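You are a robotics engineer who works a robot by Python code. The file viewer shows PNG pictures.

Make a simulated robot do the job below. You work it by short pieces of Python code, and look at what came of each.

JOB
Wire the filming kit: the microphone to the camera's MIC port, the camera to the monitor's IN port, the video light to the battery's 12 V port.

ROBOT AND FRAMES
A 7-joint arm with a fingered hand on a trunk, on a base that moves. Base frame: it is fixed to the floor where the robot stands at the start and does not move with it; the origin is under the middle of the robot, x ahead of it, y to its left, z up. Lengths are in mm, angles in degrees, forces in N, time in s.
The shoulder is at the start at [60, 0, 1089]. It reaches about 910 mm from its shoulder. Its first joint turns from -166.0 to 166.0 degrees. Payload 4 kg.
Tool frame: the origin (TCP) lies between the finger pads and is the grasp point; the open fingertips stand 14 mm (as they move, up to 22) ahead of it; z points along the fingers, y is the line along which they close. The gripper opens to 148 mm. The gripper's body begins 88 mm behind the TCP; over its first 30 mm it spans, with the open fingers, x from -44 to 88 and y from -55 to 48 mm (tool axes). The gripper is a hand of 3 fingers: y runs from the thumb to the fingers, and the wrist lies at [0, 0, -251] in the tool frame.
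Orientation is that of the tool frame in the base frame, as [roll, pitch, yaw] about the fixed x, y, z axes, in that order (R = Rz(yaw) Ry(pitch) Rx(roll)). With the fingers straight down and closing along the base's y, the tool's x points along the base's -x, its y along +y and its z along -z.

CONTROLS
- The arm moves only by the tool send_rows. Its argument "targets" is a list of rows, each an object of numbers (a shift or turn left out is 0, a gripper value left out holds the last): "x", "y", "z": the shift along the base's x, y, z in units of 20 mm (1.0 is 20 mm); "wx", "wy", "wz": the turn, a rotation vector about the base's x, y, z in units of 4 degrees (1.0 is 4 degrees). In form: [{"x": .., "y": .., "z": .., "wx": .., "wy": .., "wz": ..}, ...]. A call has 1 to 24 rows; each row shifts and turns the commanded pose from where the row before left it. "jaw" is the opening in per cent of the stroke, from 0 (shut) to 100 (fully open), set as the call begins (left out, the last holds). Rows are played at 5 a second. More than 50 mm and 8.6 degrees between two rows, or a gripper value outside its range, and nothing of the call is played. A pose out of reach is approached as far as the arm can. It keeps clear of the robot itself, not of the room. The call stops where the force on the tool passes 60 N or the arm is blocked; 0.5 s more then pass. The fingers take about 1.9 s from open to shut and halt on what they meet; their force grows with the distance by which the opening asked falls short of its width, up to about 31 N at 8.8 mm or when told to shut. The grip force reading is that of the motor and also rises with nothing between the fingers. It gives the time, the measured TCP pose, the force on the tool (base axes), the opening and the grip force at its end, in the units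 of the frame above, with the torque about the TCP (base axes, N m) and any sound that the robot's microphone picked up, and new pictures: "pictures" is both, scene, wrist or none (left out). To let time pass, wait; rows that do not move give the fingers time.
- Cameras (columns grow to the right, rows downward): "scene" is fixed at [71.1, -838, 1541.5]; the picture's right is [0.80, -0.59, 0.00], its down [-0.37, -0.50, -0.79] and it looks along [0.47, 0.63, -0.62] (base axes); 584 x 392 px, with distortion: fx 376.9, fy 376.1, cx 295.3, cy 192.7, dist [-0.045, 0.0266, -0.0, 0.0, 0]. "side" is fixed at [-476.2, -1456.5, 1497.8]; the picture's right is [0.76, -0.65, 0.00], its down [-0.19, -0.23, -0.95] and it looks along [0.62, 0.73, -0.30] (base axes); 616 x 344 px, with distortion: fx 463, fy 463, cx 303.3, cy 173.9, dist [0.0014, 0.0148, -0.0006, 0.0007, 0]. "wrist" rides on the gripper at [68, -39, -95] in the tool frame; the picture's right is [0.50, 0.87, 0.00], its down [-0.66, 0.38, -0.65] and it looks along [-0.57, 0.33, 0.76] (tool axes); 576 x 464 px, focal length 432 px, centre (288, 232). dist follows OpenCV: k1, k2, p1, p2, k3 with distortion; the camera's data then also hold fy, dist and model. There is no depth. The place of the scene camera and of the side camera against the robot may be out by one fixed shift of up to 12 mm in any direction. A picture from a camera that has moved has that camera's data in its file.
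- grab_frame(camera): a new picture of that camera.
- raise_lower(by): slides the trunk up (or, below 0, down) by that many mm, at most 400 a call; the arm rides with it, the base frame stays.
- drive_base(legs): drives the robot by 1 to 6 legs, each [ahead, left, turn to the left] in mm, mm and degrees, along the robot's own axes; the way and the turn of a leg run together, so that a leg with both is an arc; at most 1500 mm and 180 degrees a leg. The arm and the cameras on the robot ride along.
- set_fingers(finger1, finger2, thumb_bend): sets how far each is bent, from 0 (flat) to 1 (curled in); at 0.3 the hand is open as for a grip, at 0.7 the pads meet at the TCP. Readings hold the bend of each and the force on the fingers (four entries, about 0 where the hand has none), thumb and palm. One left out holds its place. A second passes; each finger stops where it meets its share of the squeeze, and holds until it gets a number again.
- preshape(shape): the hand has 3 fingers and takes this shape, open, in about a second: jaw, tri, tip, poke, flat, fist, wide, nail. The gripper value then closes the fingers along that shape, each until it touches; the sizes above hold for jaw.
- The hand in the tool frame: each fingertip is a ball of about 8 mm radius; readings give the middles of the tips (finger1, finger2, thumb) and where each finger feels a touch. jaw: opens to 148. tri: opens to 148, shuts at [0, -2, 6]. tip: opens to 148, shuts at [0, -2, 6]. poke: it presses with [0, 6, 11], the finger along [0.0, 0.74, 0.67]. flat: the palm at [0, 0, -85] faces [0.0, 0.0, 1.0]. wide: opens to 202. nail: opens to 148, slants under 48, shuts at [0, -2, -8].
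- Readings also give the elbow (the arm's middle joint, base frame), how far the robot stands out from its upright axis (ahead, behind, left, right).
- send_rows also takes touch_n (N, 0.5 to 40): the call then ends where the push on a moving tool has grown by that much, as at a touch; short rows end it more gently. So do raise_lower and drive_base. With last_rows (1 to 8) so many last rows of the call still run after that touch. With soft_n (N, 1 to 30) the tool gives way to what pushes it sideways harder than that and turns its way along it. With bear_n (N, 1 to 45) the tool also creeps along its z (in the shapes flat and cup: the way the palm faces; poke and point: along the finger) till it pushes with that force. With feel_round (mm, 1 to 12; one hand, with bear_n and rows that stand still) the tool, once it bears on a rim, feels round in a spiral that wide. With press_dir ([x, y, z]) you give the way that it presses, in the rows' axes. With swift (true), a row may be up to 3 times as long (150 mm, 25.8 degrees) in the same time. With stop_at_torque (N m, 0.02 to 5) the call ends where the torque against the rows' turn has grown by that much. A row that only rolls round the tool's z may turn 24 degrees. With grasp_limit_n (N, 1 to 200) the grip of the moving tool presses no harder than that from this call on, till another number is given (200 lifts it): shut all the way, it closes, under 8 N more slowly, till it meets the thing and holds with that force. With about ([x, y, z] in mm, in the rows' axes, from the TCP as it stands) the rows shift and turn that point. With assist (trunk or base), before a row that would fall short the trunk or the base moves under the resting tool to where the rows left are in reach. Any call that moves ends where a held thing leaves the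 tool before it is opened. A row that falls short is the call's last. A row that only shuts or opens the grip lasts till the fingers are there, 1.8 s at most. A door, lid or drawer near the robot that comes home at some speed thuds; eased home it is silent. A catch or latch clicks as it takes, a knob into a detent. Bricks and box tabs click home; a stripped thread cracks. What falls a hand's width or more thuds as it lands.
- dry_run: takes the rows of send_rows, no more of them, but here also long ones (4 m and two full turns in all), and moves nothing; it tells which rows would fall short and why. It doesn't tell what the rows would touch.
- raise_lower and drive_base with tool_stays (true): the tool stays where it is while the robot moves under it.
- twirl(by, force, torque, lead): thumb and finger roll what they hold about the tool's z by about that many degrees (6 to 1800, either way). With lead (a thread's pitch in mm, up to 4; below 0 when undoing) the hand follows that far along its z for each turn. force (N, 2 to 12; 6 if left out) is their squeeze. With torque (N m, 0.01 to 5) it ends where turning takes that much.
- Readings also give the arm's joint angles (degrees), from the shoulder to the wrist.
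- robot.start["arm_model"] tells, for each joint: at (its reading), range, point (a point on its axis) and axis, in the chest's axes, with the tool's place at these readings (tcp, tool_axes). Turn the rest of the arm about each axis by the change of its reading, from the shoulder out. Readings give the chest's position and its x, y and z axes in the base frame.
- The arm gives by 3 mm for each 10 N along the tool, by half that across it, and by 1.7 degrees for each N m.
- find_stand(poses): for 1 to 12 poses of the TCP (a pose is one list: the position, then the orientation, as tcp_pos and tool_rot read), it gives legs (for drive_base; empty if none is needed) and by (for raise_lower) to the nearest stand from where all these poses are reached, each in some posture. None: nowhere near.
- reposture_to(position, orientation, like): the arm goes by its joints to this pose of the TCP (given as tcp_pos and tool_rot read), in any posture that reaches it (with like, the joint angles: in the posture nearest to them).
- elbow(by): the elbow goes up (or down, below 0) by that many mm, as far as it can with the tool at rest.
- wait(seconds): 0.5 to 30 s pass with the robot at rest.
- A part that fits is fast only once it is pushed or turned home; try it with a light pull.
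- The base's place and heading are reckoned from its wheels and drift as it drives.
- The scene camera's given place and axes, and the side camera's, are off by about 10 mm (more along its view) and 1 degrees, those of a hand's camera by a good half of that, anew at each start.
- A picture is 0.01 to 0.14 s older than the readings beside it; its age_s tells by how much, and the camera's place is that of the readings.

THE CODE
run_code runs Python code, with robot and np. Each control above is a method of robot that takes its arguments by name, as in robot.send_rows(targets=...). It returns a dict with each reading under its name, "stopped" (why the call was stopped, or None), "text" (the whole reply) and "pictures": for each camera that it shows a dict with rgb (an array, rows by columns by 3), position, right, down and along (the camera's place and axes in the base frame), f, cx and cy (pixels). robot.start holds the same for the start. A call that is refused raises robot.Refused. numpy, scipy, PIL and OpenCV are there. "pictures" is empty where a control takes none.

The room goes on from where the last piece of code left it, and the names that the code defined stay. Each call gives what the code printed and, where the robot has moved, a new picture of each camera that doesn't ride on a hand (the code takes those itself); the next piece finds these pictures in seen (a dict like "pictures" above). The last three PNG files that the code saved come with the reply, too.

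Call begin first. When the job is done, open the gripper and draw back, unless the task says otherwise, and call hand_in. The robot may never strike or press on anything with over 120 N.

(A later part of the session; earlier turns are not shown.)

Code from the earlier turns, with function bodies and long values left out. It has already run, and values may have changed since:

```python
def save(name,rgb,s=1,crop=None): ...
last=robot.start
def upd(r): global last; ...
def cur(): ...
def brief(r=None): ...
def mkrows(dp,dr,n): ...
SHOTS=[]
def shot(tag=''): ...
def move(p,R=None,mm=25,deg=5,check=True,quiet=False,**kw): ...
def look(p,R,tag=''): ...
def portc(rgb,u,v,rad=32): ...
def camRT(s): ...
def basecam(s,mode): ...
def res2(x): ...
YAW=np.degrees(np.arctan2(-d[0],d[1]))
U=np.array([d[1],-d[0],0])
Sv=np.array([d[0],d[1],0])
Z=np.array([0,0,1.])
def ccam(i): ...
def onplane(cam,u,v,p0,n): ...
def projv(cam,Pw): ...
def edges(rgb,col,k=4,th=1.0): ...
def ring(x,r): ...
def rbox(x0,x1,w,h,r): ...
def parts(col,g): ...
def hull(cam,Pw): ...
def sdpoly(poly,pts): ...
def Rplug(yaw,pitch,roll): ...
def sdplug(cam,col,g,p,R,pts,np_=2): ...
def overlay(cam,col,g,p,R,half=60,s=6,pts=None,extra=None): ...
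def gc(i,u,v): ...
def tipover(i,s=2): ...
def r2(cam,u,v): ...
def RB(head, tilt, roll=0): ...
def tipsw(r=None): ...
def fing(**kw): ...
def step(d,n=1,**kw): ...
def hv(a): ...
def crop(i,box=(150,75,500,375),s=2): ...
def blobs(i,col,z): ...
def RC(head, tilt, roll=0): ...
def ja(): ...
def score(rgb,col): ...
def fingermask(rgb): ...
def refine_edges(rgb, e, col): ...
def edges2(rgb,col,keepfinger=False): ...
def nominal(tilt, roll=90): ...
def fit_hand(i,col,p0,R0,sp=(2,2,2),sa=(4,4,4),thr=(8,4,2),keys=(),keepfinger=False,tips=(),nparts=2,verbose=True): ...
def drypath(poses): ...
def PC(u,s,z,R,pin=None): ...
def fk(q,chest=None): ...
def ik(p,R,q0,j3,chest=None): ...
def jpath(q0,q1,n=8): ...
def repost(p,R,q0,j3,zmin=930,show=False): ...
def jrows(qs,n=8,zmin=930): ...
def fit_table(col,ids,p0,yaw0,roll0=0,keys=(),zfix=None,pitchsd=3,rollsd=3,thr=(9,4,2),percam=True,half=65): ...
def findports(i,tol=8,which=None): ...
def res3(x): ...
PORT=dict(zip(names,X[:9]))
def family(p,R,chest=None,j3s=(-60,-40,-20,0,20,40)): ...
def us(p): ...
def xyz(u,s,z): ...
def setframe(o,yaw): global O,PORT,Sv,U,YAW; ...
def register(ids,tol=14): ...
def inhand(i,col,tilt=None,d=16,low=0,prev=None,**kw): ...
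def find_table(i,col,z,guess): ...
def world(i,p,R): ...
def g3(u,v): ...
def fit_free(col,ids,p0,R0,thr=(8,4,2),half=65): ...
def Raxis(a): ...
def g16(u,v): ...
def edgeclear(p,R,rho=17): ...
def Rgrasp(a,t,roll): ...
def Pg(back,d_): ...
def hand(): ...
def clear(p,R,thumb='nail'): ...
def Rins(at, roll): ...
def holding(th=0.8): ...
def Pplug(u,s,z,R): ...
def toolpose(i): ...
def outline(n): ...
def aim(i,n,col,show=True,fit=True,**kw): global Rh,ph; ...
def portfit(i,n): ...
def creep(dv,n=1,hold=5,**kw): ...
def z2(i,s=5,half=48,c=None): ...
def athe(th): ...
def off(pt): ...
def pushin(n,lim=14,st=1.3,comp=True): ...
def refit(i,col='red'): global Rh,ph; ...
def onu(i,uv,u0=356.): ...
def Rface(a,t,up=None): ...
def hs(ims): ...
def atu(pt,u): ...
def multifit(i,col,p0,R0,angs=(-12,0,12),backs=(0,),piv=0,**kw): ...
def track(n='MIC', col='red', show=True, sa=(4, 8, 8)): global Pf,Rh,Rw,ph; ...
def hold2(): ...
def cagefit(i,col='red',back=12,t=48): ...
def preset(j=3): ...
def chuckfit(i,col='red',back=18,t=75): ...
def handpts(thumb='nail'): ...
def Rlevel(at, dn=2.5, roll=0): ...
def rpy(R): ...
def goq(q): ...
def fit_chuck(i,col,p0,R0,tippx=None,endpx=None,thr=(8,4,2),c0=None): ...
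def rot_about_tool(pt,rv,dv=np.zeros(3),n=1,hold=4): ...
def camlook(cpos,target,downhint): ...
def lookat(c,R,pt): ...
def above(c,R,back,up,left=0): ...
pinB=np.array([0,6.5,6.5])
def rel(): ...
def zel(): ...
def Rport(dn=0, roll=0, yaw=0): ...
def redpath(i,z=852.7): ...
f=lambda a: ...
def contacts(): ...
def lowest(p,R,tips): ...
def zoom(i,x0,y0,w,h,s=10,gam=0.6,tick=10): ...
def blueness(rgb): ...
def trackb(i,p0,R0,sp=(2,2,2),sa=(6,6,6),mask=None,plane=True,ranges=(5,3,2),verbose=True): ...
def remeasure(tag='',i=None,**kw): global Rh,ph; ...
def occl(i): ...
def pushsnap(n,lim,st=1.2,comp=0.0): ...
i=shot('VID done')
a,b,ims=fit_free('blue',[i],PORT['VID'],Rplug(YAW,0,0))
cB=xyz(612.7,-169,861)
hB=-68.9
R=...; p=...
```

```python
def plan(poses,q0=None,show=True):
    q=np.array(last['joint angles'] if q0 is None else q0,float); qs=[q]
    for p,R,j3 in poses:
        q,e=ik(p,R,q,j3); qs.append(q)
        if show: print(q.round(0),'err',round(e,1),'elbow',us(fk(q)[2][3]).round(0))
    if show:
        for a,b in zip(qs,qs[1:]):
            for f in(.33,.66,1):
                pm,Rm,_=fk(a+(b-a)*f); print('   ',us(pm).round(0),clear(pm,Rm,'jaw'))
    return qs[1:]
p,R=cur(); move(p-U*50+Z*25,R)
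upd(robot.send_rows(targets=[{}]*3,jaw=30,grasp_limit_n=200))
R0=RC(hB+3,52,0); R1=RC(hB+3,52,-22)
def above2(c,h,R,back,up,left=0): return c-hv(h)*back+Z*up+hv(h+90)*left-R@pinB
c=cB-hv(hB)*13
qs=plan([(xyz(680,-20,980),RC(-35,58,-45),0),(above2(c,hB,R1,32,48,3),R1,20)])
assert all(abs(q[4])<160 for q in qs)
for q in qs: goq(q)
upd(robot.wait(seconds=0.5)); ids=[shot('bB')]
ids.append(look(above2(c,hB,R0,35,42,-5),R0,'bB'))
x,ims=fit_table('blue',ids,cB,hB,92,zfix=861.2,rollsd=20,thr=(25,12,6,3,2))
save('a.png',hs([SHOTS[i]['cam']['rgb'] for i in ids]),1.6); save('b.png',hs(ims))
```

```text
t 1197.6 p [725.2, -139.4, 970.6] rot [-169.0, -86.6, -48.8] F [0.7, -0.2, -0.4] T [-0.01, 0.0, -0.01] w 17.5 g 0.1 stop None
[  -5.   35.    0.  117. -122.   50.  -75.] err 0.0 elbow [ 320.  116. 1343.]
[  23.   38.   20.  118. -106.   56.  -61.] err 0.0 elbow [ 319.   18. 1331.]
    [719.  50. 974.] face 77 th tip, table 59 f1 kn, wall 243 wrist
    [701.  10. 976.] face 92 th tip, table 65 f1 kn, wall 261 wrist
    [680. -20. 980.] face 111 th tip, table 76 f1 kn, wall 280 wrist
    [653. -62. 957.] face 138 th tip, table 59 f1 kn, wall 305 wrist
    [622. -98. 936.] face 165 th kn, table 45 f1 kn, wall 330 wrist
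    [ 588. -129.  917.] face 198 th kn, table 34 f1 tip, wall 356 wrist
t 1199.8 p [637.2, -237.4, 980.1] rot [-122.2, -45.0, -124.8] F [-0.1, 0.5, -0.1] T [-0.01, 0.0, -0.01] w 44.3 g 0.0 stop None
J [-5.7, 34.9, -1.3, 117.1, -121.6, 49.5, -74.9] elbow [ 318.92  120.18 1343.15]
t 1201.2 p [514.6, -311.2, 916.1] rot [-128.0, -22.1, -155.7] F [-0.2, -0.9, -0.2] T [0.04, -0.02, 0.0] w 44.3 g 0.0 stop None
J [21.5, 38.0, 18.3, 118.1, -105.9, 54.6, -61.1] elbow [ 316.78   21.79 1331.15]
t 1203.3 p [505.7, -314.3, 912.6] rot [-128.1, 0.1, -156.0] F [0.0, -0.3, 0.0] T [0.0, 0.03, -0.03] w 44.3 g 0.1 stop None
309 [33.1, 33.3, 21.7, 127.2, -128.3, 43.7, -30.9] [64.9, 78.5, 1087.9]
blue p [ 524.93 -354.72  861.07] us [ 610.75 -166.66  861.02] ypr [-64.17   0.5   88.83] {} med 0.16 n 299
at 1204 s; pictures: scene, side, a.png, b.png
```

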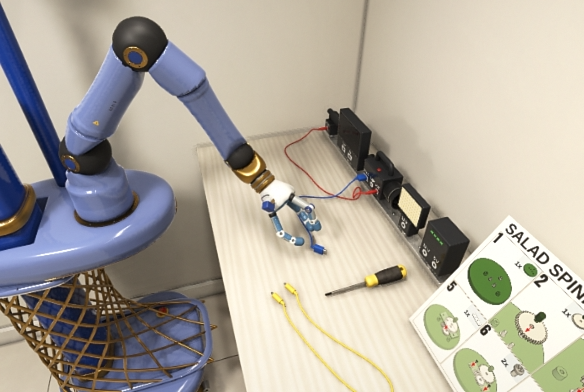

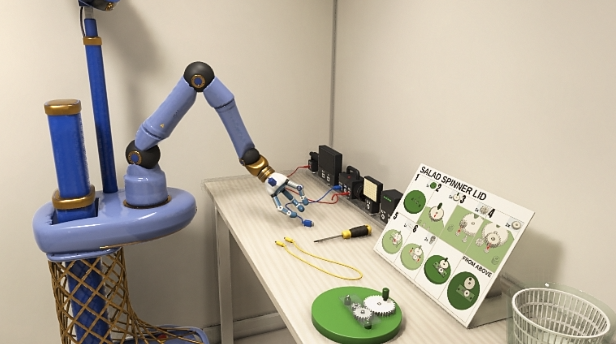

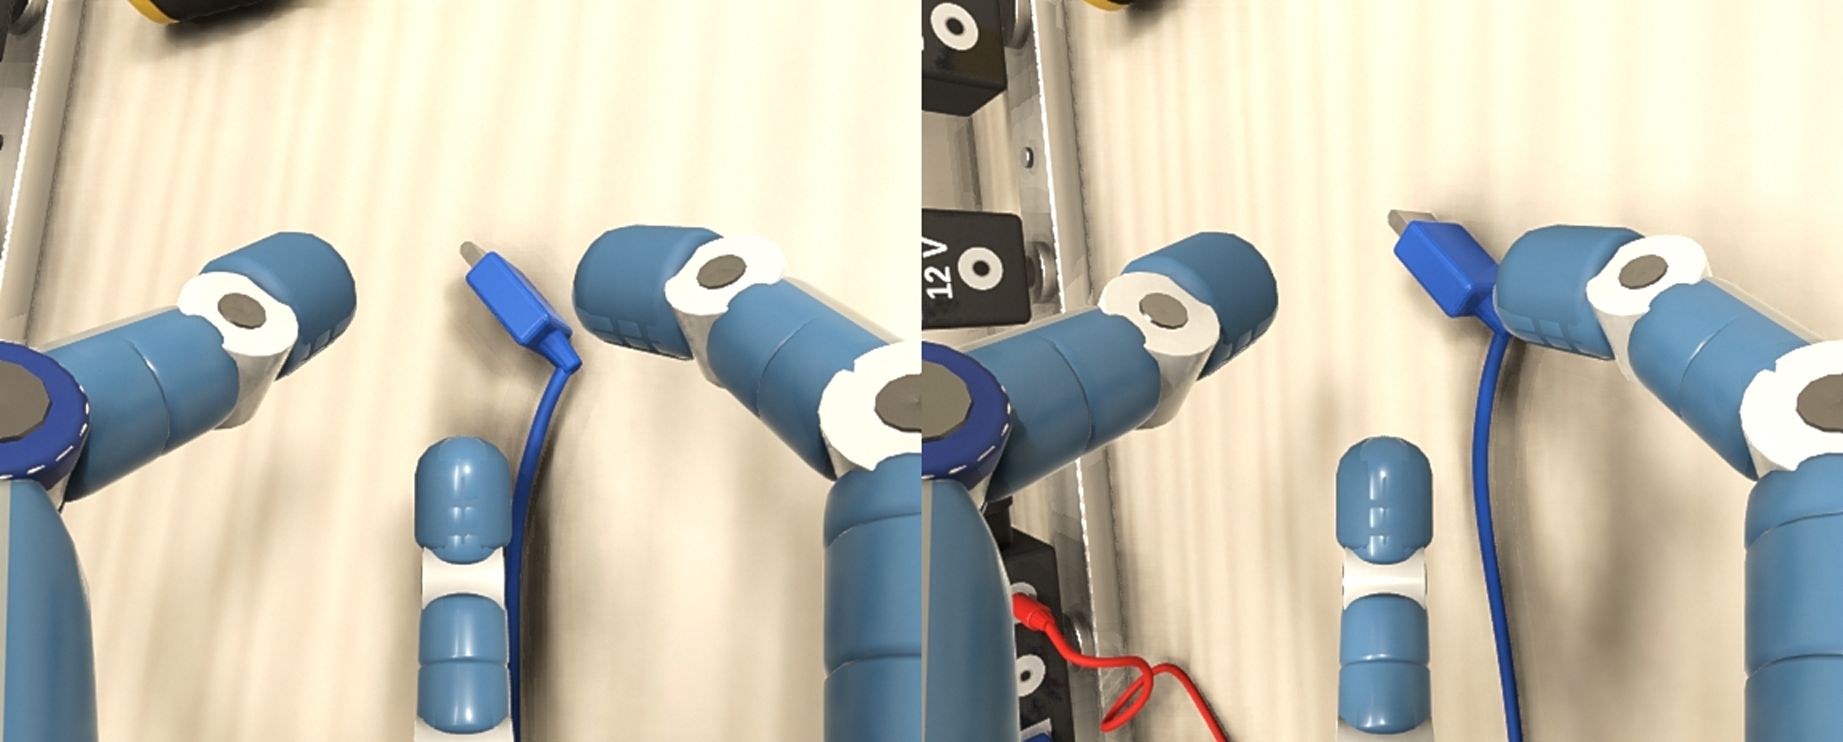

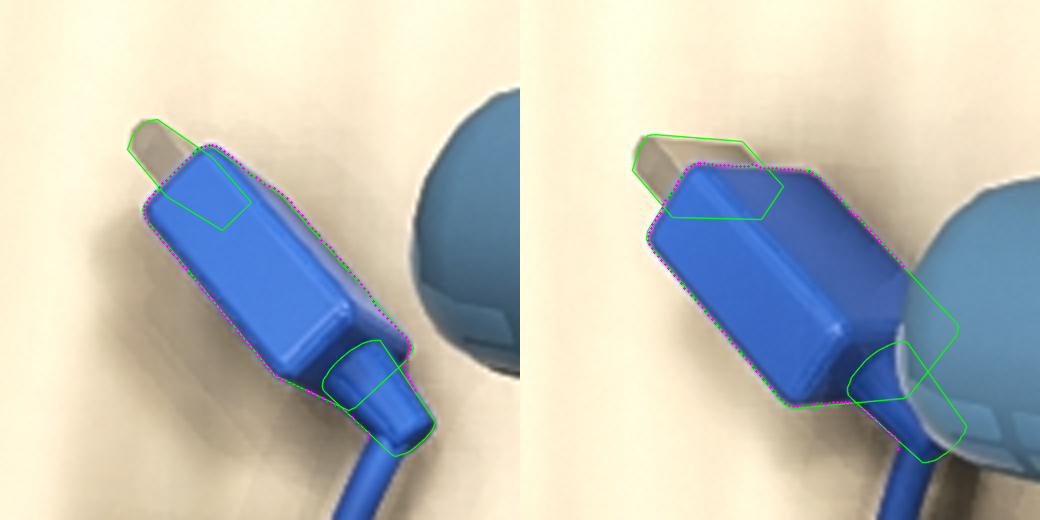

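```python
xb=x.copy(); pf=xb[:3]; hd=xb[3]; TILT=60
R=RC(hd+4,60,0)
tgt=pf-hv(hd)*17; tgt[2]=862.8
upd(robot.send_rows(targets=[{}]*4,jaw=16)); print(last['fingertips'])
move(tgt+Z*28-R@pinB,R,mm=15)
move(tgt+Z*6-R@pinB,R,mm=6,touch_n=2); ja()
upd(robot.wait(seconds=0.6)); hand()
i=shot('straddle'); x,ims=fit_table('blue',[i],xb[:3],xb[3],xb[5],zfix=861.1,rollsd=3,thr=(8,4,2))
p,R_=cur(); print('pin',us(p+R_@pinB), 'behind',(x[:3]-(p+R_@pinB))@hv(x[3]),'left',((p+R_@pinB)-x[:3])@hv(x[3]+90),clear(p,R_,'jaw'))
save('a.png',hs([SHOTS[i]['cam']['rgb']]+ims),1.6)
```

```text
[[16.4, 10.2, 6.4], [-16.7, 9.3, 5.9], [0.4, -19.9, 5.7]]
t 1206.3 p [513.9, -338.6, 900.3] rot [-120.2, 0.1, -150.2] F [0.8, 0.2, -0.2] T [-0.02, 0.01, 0.0] w 23.1 g 0.1 stop None
t 1207.6 p [517.5, -336.0, 878.1] rot [-120.0, -0.3, -150.1] F [0.2, -0.2, -0.6] T [0.0, -0.01, 0.0] w 23.1 g 0.0 stop None
J [35.2, 44.4, 20.2, 126.1, -149.2, 56.0, -20.9] elbow [ 318.09  -42.52 1306.95]
tips [[16.4, 10.2, 6.4], [-16.7, 9.3, 5.9], [0.4, -19.9, 5.7]] ff [0.0, 0.0, 0.0, 0.1, 0.0, 0.1] touch None
blue p [ 524.71 -354.93  861.27] us [ 610.62 -166.93  861.22] ypr [-64.76  -0.66  90.42] {} med 0.15 n 165
pin [ 599.32 -152.95  869.27] behind 17.9112817102002 left 1.5167701940147102 face 207 f1 tip, table 6 f0 tip, wall 418 wrist
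at 1208 s; pictures: scene, side, a.png
```

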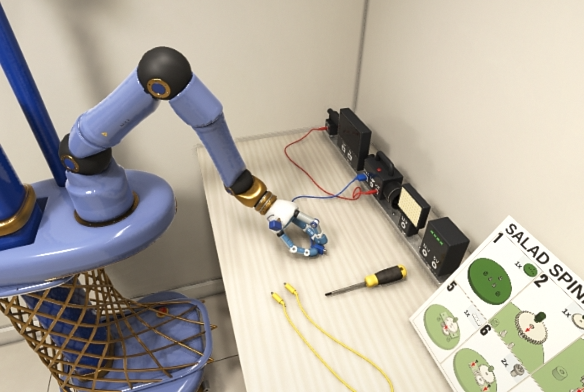

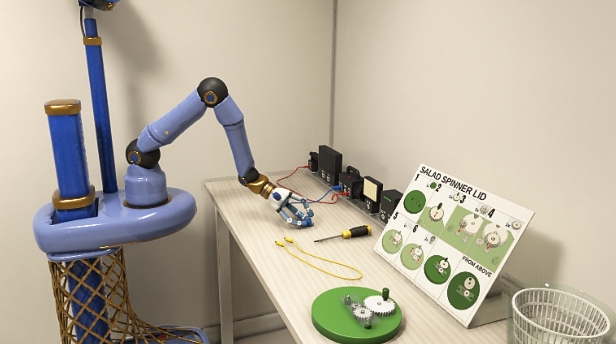

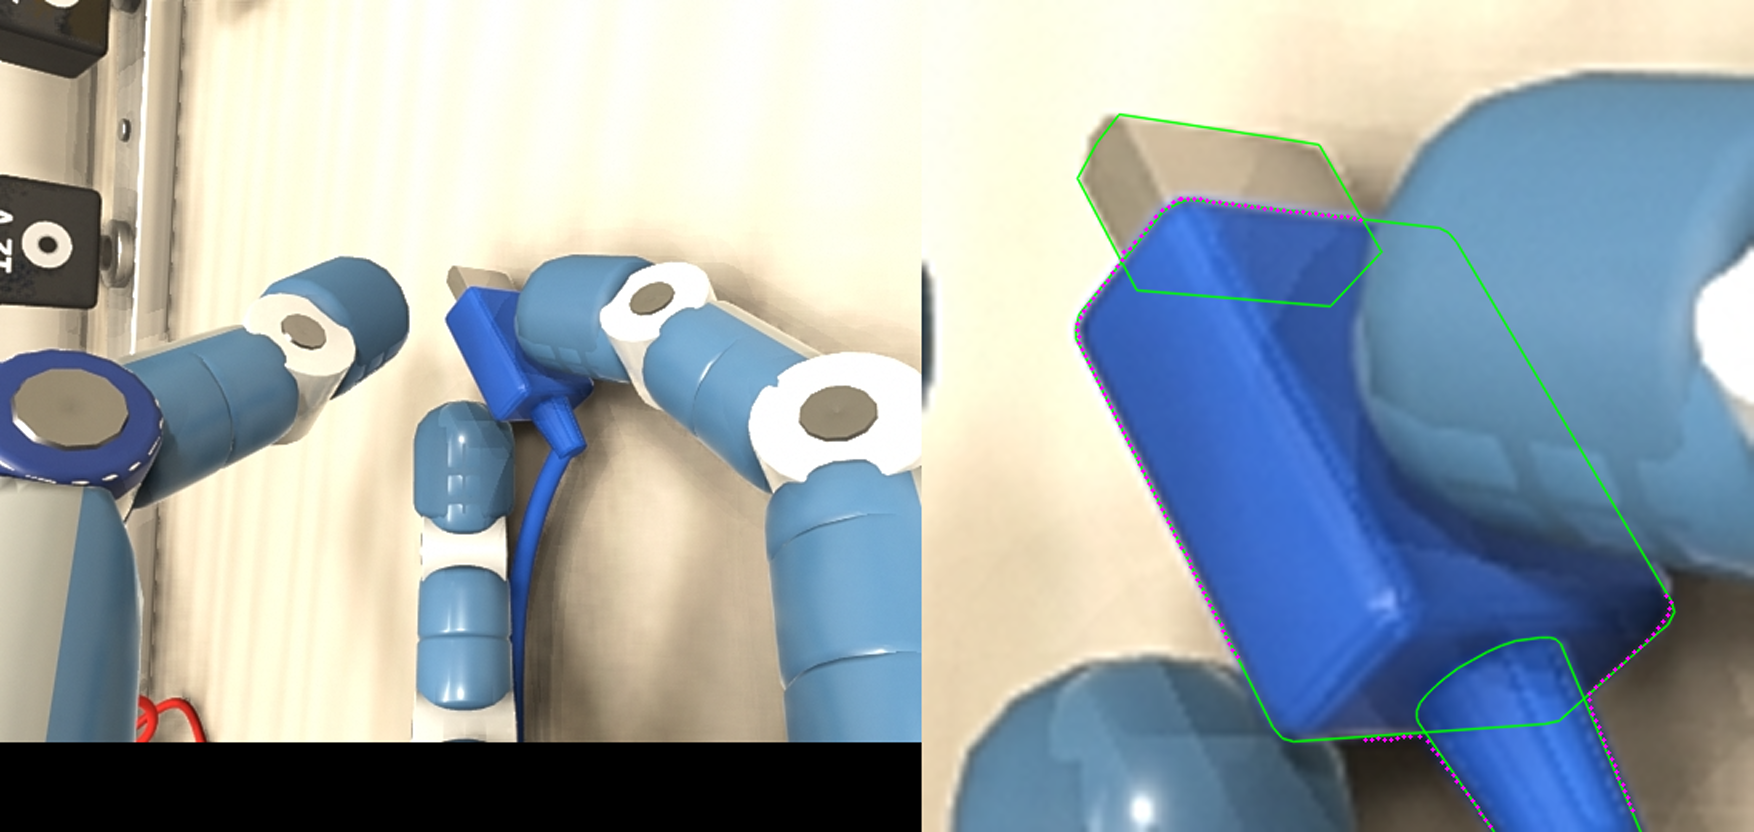

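```python
xb=x.copy()
creep(hv(hd)*1.0-hv(hd+90)*1.0-Z*6.0,3,4,touch_n=2.5)
p,R_=cur(); print('pin',us(p+R_@pinB), 'behind',(x[:3]-(p+R_@pinB))@hv(x[3]),'left',((p+R_@pinB)-x[:3])@hv(x[3]+90),clear(p,R_,'jaw'))
upd(robot.send_rows(targets=[{}]*6,jaw=0,grasp_limit_n=5)); brief(); hand()
p,R_=cur(); ph=R_.T@(xb[:3]-p); Rh=R_.T@Rplug(*xb[3:6])
i1,im1=remeasure('chuck5',ranges=(8,5,3,2)); contacts(); print(zel())
if holding(2):
    step([0,0,8],2); hand()
    upd(robot.send_rows(targets=[{}]*4,jaw=0,grasp_limit_n=9)); hand()
    upd(robot.send_rows(targets=[{}]*4,jaw=0,grasp_limit_n=13)); hand()
    i2,im2=remeasure('chuck13',ranges=(8,5,3,2)); contacts(); print(zel())
    save('a.png',hs([im1,im2]))
```

```text
F(u,s,z) [ 0.31 -0.03 -0.06] ff [0.0, 0.0, 0.0, 0.1, 0.0, 0.0]  
pin [ 600.33 -153.77  863.37] behind 16.617799295384412 left 1.6807922735114393 face 206 f1 tip, table 0 f0 tip, wall 418 wrist
t 1211.9 p [518.0, -337.1, 872.3] rot [-120.0, -0.3, -150.1] F [-0.4, -0.6, 0.5] T [-0.02, -0.01, 0.0] w 6.2 g 5.2 stop None
tips [[10.9, 5.1, 5.9], [-10.5, 5.0, 7.3], [0.3, -9.9, 4.0]] ff [5.0, 5.6, 0.0, 0.0, 3.4, 0.0] touch [[6.1, 5.8, 5.1], [-5.5, 5.1, 7.7], [0.6, -5.2, 8.1]]
d [ 1.6 -0.5 -4.7  0.  11.  -2.6] sd [0.3 0.5 0.3 1.4 0.4 0.8] n 68 med 0.12
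  in hand roll 0.9 pitch(down) 1.8 yaw(left) 6.3 | table frame roll 90.6 pitch(down) 1.8 yaw(left) -35.2 front [ 615.16 -164.82  860.76]
f1 tip in plug frame [-19.63   3.65  10.35] touch [-20.13   3.36   5.47]
f2 tip in plug frame [-16.     2.83 -10.77] touch [-16.24   2.61  -5.77]
-5.89084814622522
t 1212.7 p [515.6, -337.3, 880.0] rot [-120.0, -0.2, -150.1] F [0.5, -0.1, -0.2] T [-0.02, 0.01, 0.0] w 6.2 g 4.6 stop None
tips [[10.9, 5.1, 5.9], [-10.5, 5.0, 7.3], [0.3, -9.9, 4.0]] ff [5.0, 5.5, 0.1, 0.0, 3.1, 0.1] touch [[5.4, 5.0, 6.0], [-5.2, 4.3, 7.5], [0.1, -4.3, 7.6]]
tips [[11.0, 4.5, 5.5], [-10.5, 5.0, 7.3], [-0.2, -9.0, 4.9]] ff [8.1, 8.4, 0.1, 0.1, 6.4, 0.1] touch [[5.1, 5.6, 5.7], [-5.4, 3.8, 6.5], [-0.5, -4.4, 7.7]]
tips [[10.6, 3.8, 6.0], [-10.1, 4.3, 5.9], [0.3, -8.7, 4.9]] ff [11.4, 11.7, 0.0, 0.0, 9.3, 0.0] touch [[5.1, 4.9, 6.4], [-5.6, 3.7, 7.3], [0.2, -4.6, 6.3]]
d [-0.7 -0.9  0.2  0.4 -1.5 -2.5] sd [0.3 0.5 0.2 1.4 0.5 0.8] n 64 med 0.09
  in hand roll 1.2 pitch(down) 4.4 yaw(left) 4.8 | table frame roll 90.9 pitch(down) 4.4 yaw(left) -36.8 front [ 612.19 -165.52  867.41]
f1 tip in plug frame [-18.12   4.88  10.32] touch [-17.77   3.64   4.85]
f2 tip in plug frame [-16.68   4.19 -10.32] touch [-15.55   4.19  -5.71]
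-4.688896621209419
at 1215 s; pictures: scene, side, a.png
```

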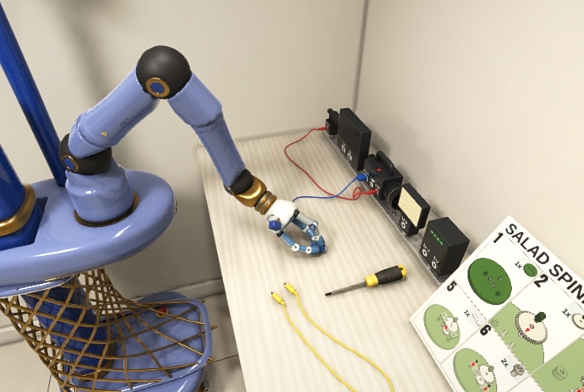

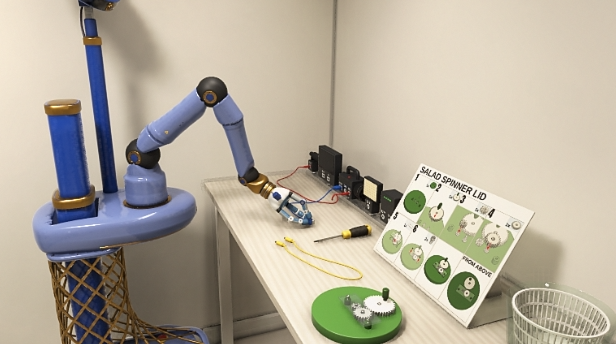

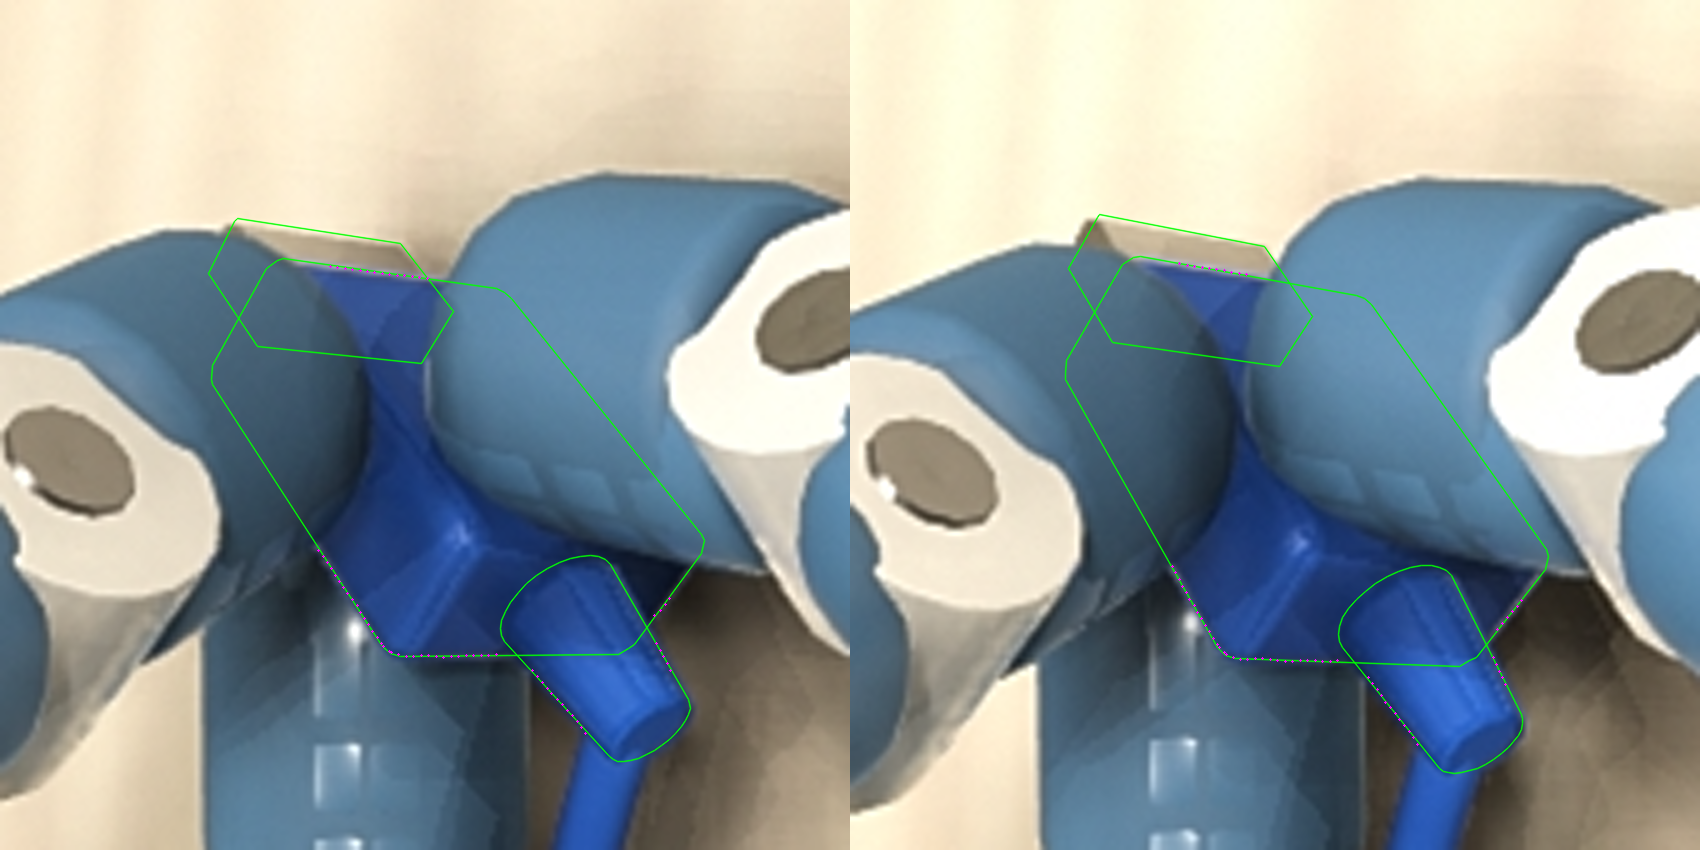

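```python
creep(-Z*6.5,2,2,touch_n=2.5)
upd(robot.send_rows(targets=[{}]*4,jaw=15)); hand(); brief()
creep(Z*5,1,4)
i=shot('straddle'); pw,Rw=world(i2,ph,Rh); pw[2]=861.1
x,ims=fit_table('blue',[i],pw,-55.3,90,zfix=861.1,rollsd=5,thr=(12,8,4,2))
p,R_=cur(); print('pin',us(p+R_@pinB), 'behind',(x[:3]-(p+R_@pinB))@hv(x[3]),'left',((p+R_@pinB)-x[:3])@hv(x[3]+90),clear(p,R_,'jaw'))
save('a.png',hs([SHOTS[i]['cam']['rgb']]+ims),1.6)
```

```text
F(u,s,z) [-0.23 -0.12 -0.22] ff [11.4, 11.5, 0.1, 0.0, 9.2, 0.1]  
tips [[15.3, 10.0, 5.6], [-16.1, 8.5, 6.0], [-0.6, -19.2, 5.7]] ff [0.1, 0.1, 0.1, 0.1, 0.0, 0.1] touch None
t 1217.1 p [516.8, -337.4, 873.3] rot [-120.0, -0.3, -150.1] F [-0.3, -1.3, 0.3] T [0.0, 0.0, -0.03] w 23.1 g 0.1 stop None
F(u,s,z) [-0.25  0.42 -0.2 ] ff [0.0, 0.0, 0.1, 0.0, 0.0, 0.1]  
blue p [ 525.7  -352.34  860.6 ] us [ 610.72 -164.16  860.55] ypr [-61.93  -1.26  89.93] {} med 0.2 n 159
pin [ 597.99 -154.98  867.67] behind 15.555759755359553 left -2.0742606515975615 face 209 f1 tip, table 5 f0 tip, wall 420 wrist
at 1218 s; pictures: scene, side, a.png
```

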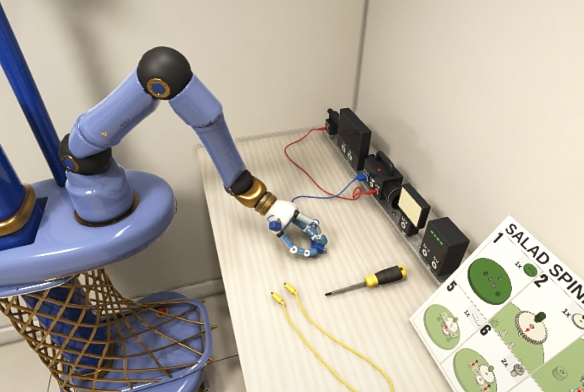

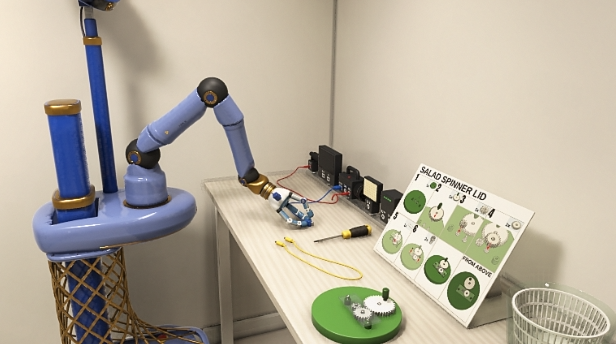

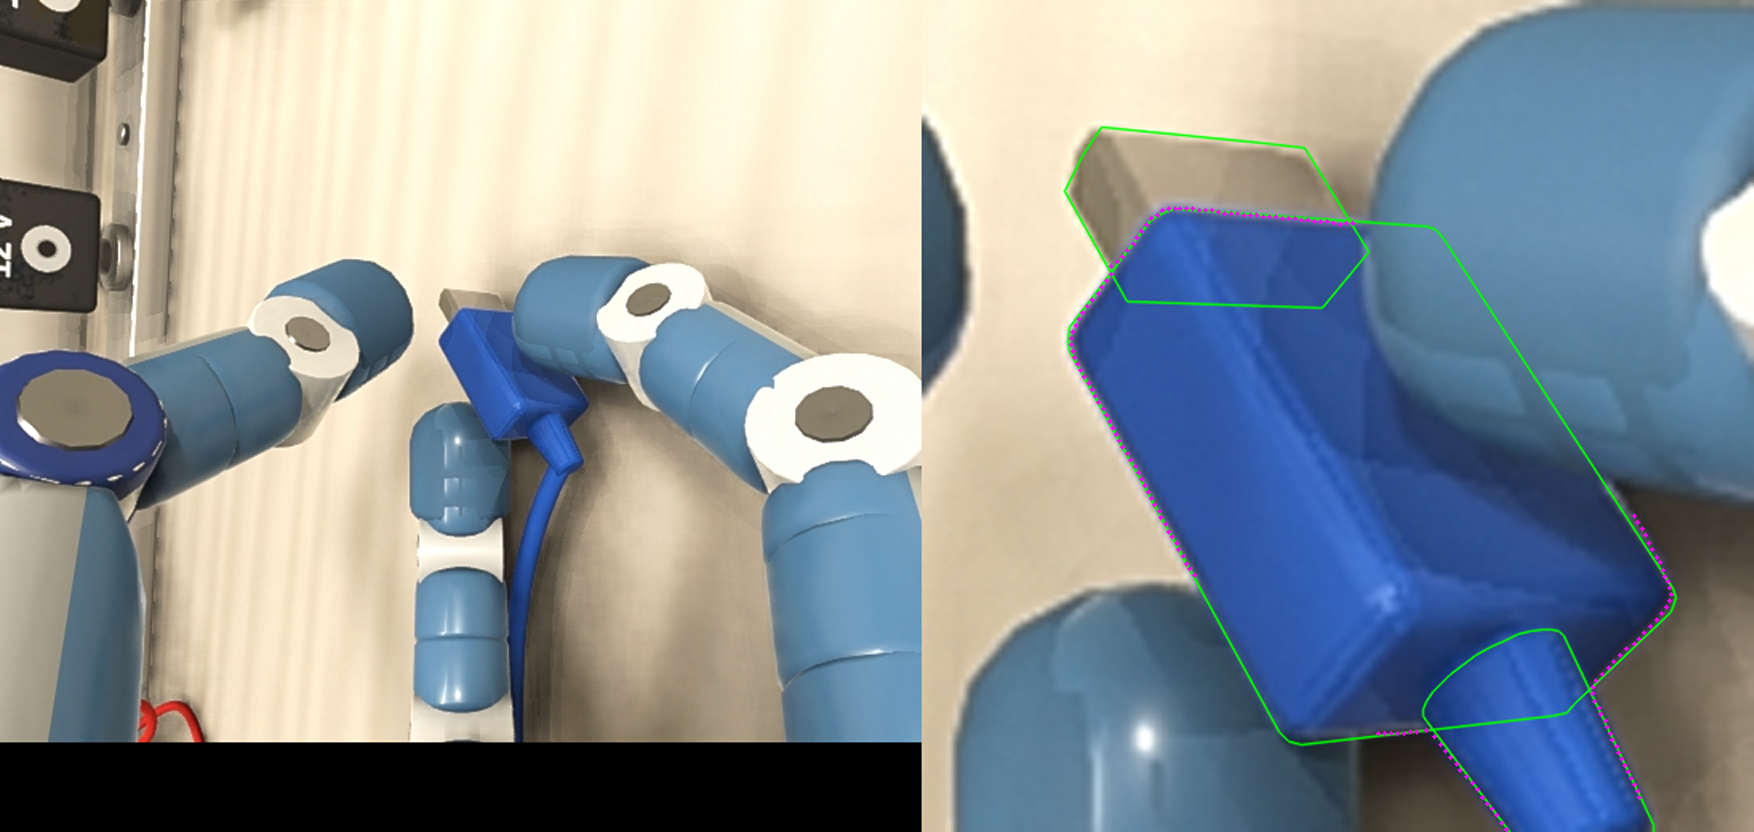

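```python
xb=x.copy(); hd=xb[3]; R=RC(hd+4,60,0)
def centre(x,behind,left,z,pin=None,tol=(1.2,.5,.7),n=5):
    pin=pinB if pin is None else pin
    for k in range(n):
        p,R_=cur(); c=p+R_@pin; e=np.array([(x[:3]-c)@hv(x[3])-behind,left-(c-x[:3])@hv(x[3]+90),z-c[2]])
        print('  err fwd,left,up',e)
        if np.all(np.abs(e)<tol): return True
        upd(robot.send_rows(targets=mkrows(hv(x[3])*e[0]+hv(x[3]+90)*e[1]+Z*e[2],np.zeros(3),2)+[{}]*3,touch_n=2.5))
        if last['stopped']: print(last['stopped'])
    return False
tgt=xb[:3]-hv(hd)*17; tgt[2]=866
move(tgt-R@pinB,R); upd(robot.wait(seconds=0.5))
ok=centre(xb,17,-0.4,863.2)
i=shot('straddle'); x,ims=fit_table('blue',[i],xb[:3],xb[3],xb[5],zfix=861.1,rollsd=3,thr=(8,4,2))
p,R_=cur(); print('pin',us(p+R_@pinB), 'behind',(x[:3]-(p+R_@pinB))@hv(x[3]),'left',((p+R_@pinB)-x[:3])@hv(x[3]+90)); hand()
save('a.png',hs([SHOTS[i]['cam']['rgb']]+ims),1.6)
```

```text
t 1219.0 p [517.1, -334.9, 875.9] rot [-119.8, 0.2, -148.0] F [-0.6, -0.1, 0.0] T [-0.01, 0.03, -0.03] w 23.1 g 0.0 stop None
  err fwd,left,up [-0.02 -1.3  -3.93]
  err fwd,left,up [-1.41  0.12  0.57]
  err fwd,left,up [ 0.64 -1.55 -0.93]
  err fwd,left,up [ 1.    0.19 -0.73]
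  err fwd,left,up [-0.18 -0.54  1.27]
blue p [ 526.64 -351.96  860.86] us [ 611.5  -163.51  860.81] ypr [-57.22  -0.1   89.45] {} med 0.13 n 162
pin [ 597.62 -154.3   864.58] behind 16.58403237930249 left -1.4904246702572588
tips [[15.3, 10.0, 5.6], [-16.1, 8.5, 6.0], [-0.6, -19.2, 5.7]] ff [0.0, 0.1, 0.1, 0.1, 0.0, 0.0] touch None
at 1225 s; pictures: scene, side, a.png
```

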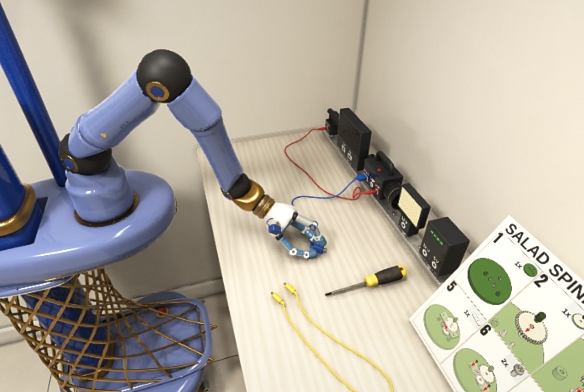

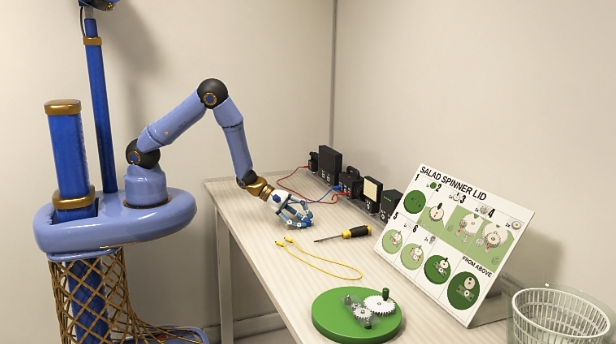

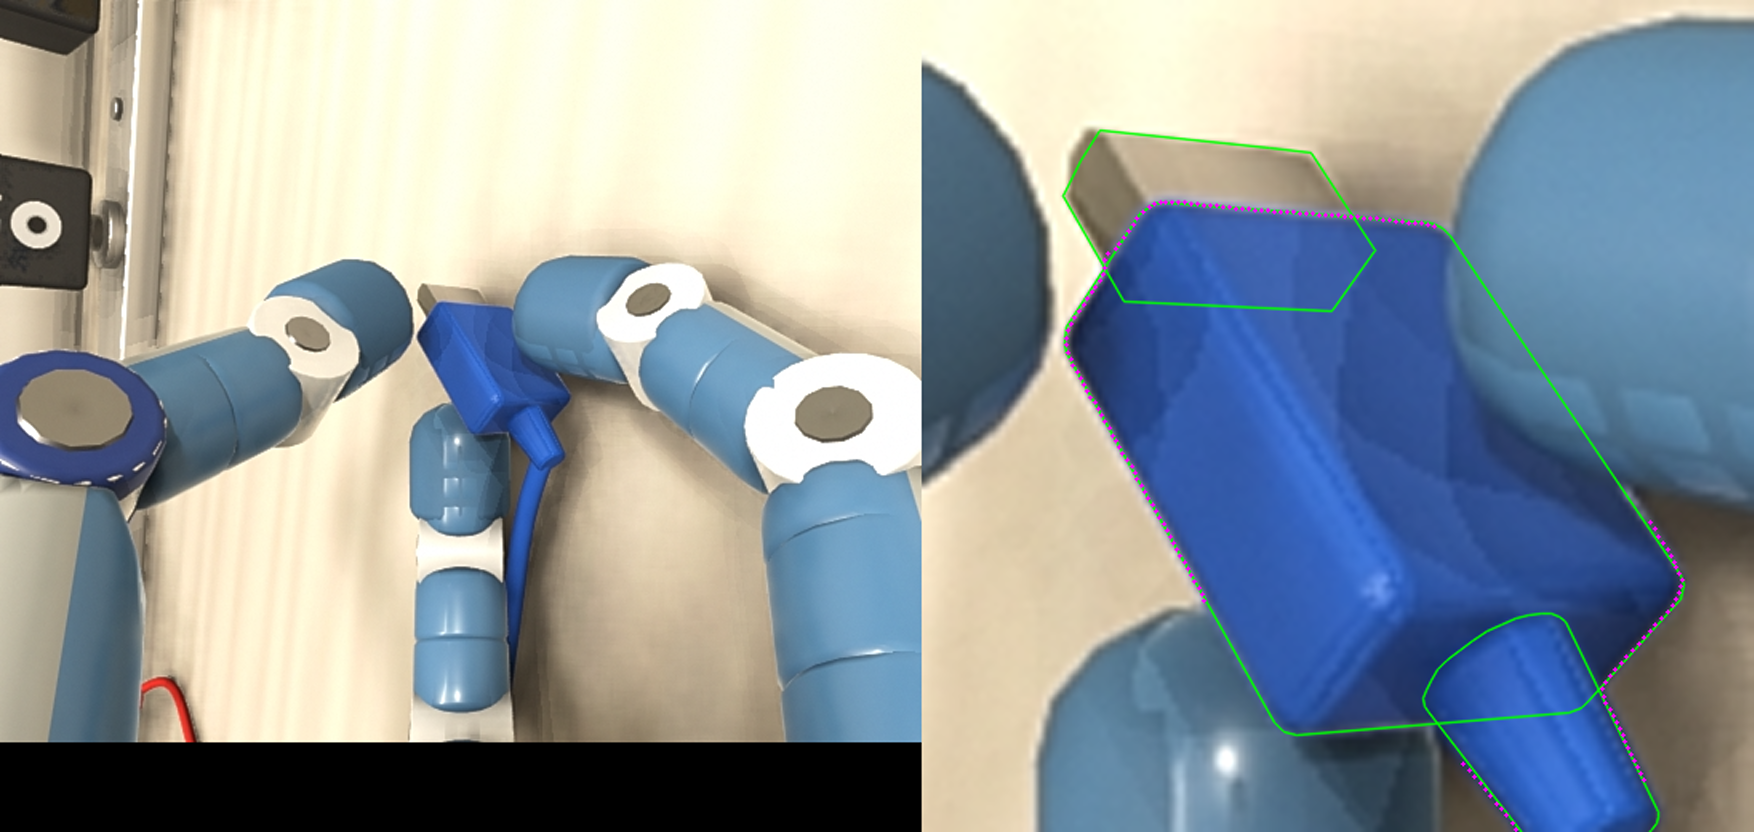

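```python
xb=x.copy(); hd=xb[3]; TILT=58; R=RC(hd+6,58,3)
tgt=xb[:3]-hv(hd)*17-hv(hd+90)*0.8; tgt[2]=864
move(tgt-R@pinB,R,touch_n=2.5); upd(robot.wait(seconds=0.6))
i=shot('straddle'); x,ims=fit_table('blue',[i],xb[:3],xb[3],xb[5],zfix=861.1,rollsd=3,thr=(8,4,2))
p,R_=cur(); print('pin',us(p+R_@pinB), 'behind',(x[:3]-(p+R_@pinB))@hv(x[3]),'left',((p+R_@pinB)-x[:3])@hv(x[3]+90)); xb=x.copy()
upd(robot.send_rows(targets=[{}]*6,jaw=0,grasp_limit_n=5)); brief(); hand()
p,R_=cur(); ph=R_.T@(xb[:3]-p); Rh=R_.T@Rplug(*xb[3:6])
i1,im1=remeasure('chuck5',ranges=(8,5,3,2)); contacts(); print(zel())
if holding(2):
    step([0,0,8],2); hand()
    upd(robot.send_rows(targets=[{}]*4,jaw=0,grasp_limit_n=9)); hand()
    upd(robot.send_rows(targets=[{}]*4,jaw=0,grasp_limit_n=13)); hand()
    i2,im2=remeasure('chuck13',ranges=(8,5,3,2)); contacts(); print(zel())
    save('a.png',hs([im1,im2]))
```

```text
t 1226.3 p [516.3, -336.1, 871.8] rot [-122.0, 2.7, -141.2] F [0.1, 0.5, 0.2] T [0.02, 0.01, 0.01] w 22.9 g 0.0 stop None
blue p [ 524.94 -349.4   860.66] us [ 609.07 -161.61  860.61] ypr [-54.22  -0.34  89.89] {} med 0.19 n 169
pin [ 598.4  -152.98  862.71] behind 13.710130570069493 left 0.7830903548093125
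t 1228.9 p [515.8, -336.5, 871.8] rot [-122.0, 3.0, -141.2] F [0.7, -0.5, 0.0] T [-0.02, 0.03, -0.04] w 6.1 g 5.0 stop None
tips [[9.6, 4.8, 5.6], [-13.4, 5.9, 6.3], [-1.0, -9.1, 5.7]] ff [4.7, 4.2, 0.1, 0.0, 3.6, 0.0] touch [[3.5, 5.2, 5.8], [-6.5, 6.0, 5.1], [-1.0, -4.2, 9.0]]
d [ 1.1 -1.6 -3.4  1.6  4.8 -1.3] sd [0.2 0.4 0.3 1.7 0.6 0.7] n 73 med 0.13
  in hand roll -1.5 pitch(down) 1.0 yaw(left) 1.8 | table frame roll 91.5 pitch(down) 0.9 yaw(left) -30.8 front [ 611.96 -159.47  859.03]
f1 tip in plug frame [-15.29   5.23  11.02] touch [-15.13   4.95   4.91]
f2 tip in plug frame [-14.54   4.55 -12.  ] touch [-15.84   4.89  -5.12]
-0.7137808871012219
t 1229.8 p [516.3, -337.8, 879.5] rot [-122.0, 3.0, -141.2] F [0.1, -0.2, 0.7] T [0.01, -0.03, 0.0] w 6.2 g 5.1 stop None
tips [[9.6, 4.8, 5.6], [-13.4, 5.9, 6.3], [0.0, -8.4, 4.7]] ff [4.6, 4.4, 0.0, 0.0, 2.9, 0.1] touch [[4.3, 4.6, 6.2], [-7.0, 5.5, 6.5], [-0.1, -3.3, 7.0]]
tips [[10.2, 3.6, 5.9], [-11.8, 5.2, 5.9], [0.1, -8.5, 4.6]] ff [7.3, 8.1, 0.0, 0.1, 5.9, 0.0] touch [[4.0, 4.1, 5.8], [-7.2, 5.0, 6.4], [0.0, -2.8, 8.3]]
tips [[9.1, 3.8, 6.0], [-11.8, 5.2, 5.9], [-0.1, -7.1, 4.6]] ff [10.6, 11.3, 0.0, 0.0, 8.7, 0.0] touch [[4.1, 4.2, 6.6], [-6.9, 5.5, 5.7], [0.2, -3.3, 7.2]]
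d [-0.9 -0.7 -0.   2.3  0.  -4.5] sd [0.2 0.5 0.5 1.7 0.9 0.7] n 70 med 0.09
  in hand roll 0.8 pitch(down) 5.5 yaw(left) 1.8 | table frame roll 93.8 pitch(down) 5.4 yaw(left) -30.6 front [ 610.5  -159.07  867.5 ]
f1 tip in plug frame [-14.     5.98  10.35] touch [-13.49   5.3    5.37]
f2 tip in plug frame [-14.08   4.56 -10.55] touch [-14.54   4.43  -5.66]
-1.8209163062048
at 1232 s; pictures: scene, side, a.png
```

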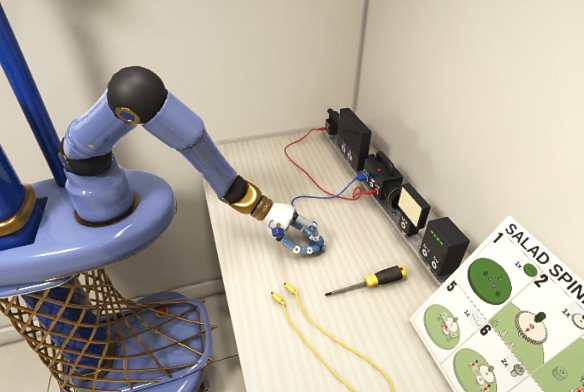

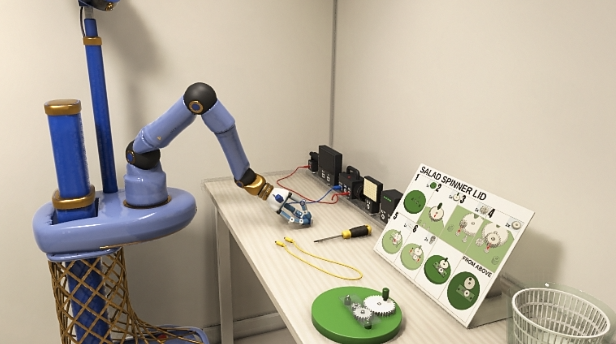

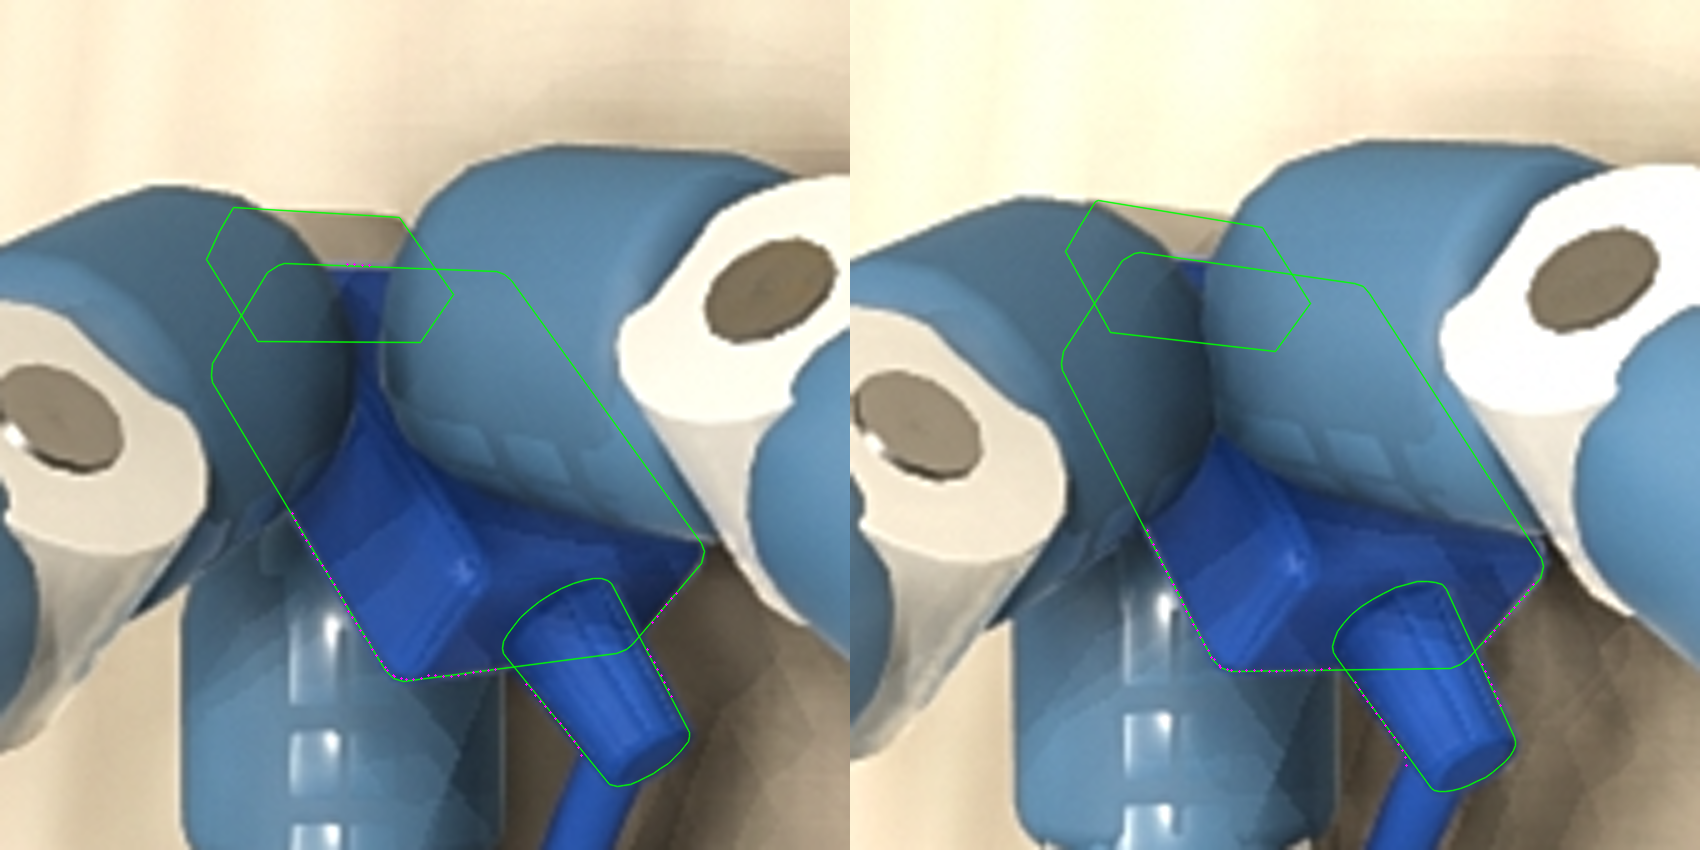

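```python
p,R=cur(); bootend=p+R@(ph-Rh[:,0]*35)
Rn=Rplug(-85,2,90)@Rh.T
pn=bootend+hv(-85)*35-Rn@ph; pn[2]=(Z*867-Rn@ph)[2]
print(ik(pn,Rn,last['joint angles'],20), clear(pn,Rn,'jaw'))
move(pn,Rn,mm=10,deg=4); hand()
step([0,0,-5.2],2,touch_n=2.5)
p,R=cur(); print(clear(p,R,'jaw')); pw=p+R@ph; print(us(pw))
upd(robot.send_rows(targets=[{}]*4,jaw=15)); hand(); brief()
creep(Z*7,2,4)
i=shot('straddle'); pw[2]=861.1
x,ims=fit_table('blue',[i],pw,-85,90,zfix=861.0,rollsd=5,thr=(12,8,4,2))
p,R_=cur(); print('pin',us(p+R_@pinB), 'behind',(x[:3]-(p+R_@pinB))@hv(x[3]),'left',((p+R_@pinB)-x[:3])@hv(x[3]+90),clear(p,R_,'jaw'))
save('a.png',hs([SHOTS[i]['cam']['rgb']]+ims),1.6)
```

```text
(array([  23.82,   48.95,   20.  ,  113.81, -112.58,   66.12,  -27.04]), np.float64(4.49286116843249e-13)) face 207 f1 kn, table 12 f1 tip, wall 364 wrist
t 1233.9 p [504.9, -339.7, 878.5] rot [-118.3, -0.8, -176.8] F [-0.8, -0.1, -0.7] T [-0.03, 0.03, 0.03] w 6.3 g 13.4 stop None
tips [[8.9, 3.1, 4.8], [-11.8, 5.2, 5.9], [-0.3, -7.4, 3.1]] ff [11.4, 12.1, 0.0, 0.1, 7.7, 0.0] touch [[3.8, 3.7, 5.3], [-6.7, 5.1, 4.8], [0.9, -2.1, 6.1]]
t 1234.6 p [505.4, -339.6, 872.8] rot [-118.2, -0.8, -176.7] F [-0.4, 0.4, 2.4] T [-0.02, 0.02, -0.01] w 6.3 g 13.3 stop None
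face 206 f1 kn, table 5 f1 tip, wall 364 wrist
[ 595.2  -173.73  860.27]
tips [[17.3, 9.5, 6.3], [-16.6, 9.4, 5.8], [-0.1, -18.6, 6.4]] ff [0.0, 0.0, 0.0, 0.1, 0.1, 0.1] touch None
t 1236.4 p [504.6, -338.4, 873.3] rot [-118.2, -0.8, -176.7] F [-0.6, -0.8, 0.0] T [0.0, -0.03, -0.02] w 22.0 g 0.1 stop None
F(u,s,z) [ 0.13  0.11 -0.23] ff [0.0, 0.0, 0.0, 0.0, 0.0, 0.1]  
blue p [ 506.57 -355.69  861.08] us [ 593.65 -173.42  861.03] ypr [-86.8   -0.35  89.85] {} med 0.13 n 149
pin [ 586.72 -161.36  869.85] behind 13.765893772598979 left -1.970526540354904 face 204 f1 kn, table 7 f1 tip, wall 364 wrist
at 1238 s; pictures: scene, side, a.png
```

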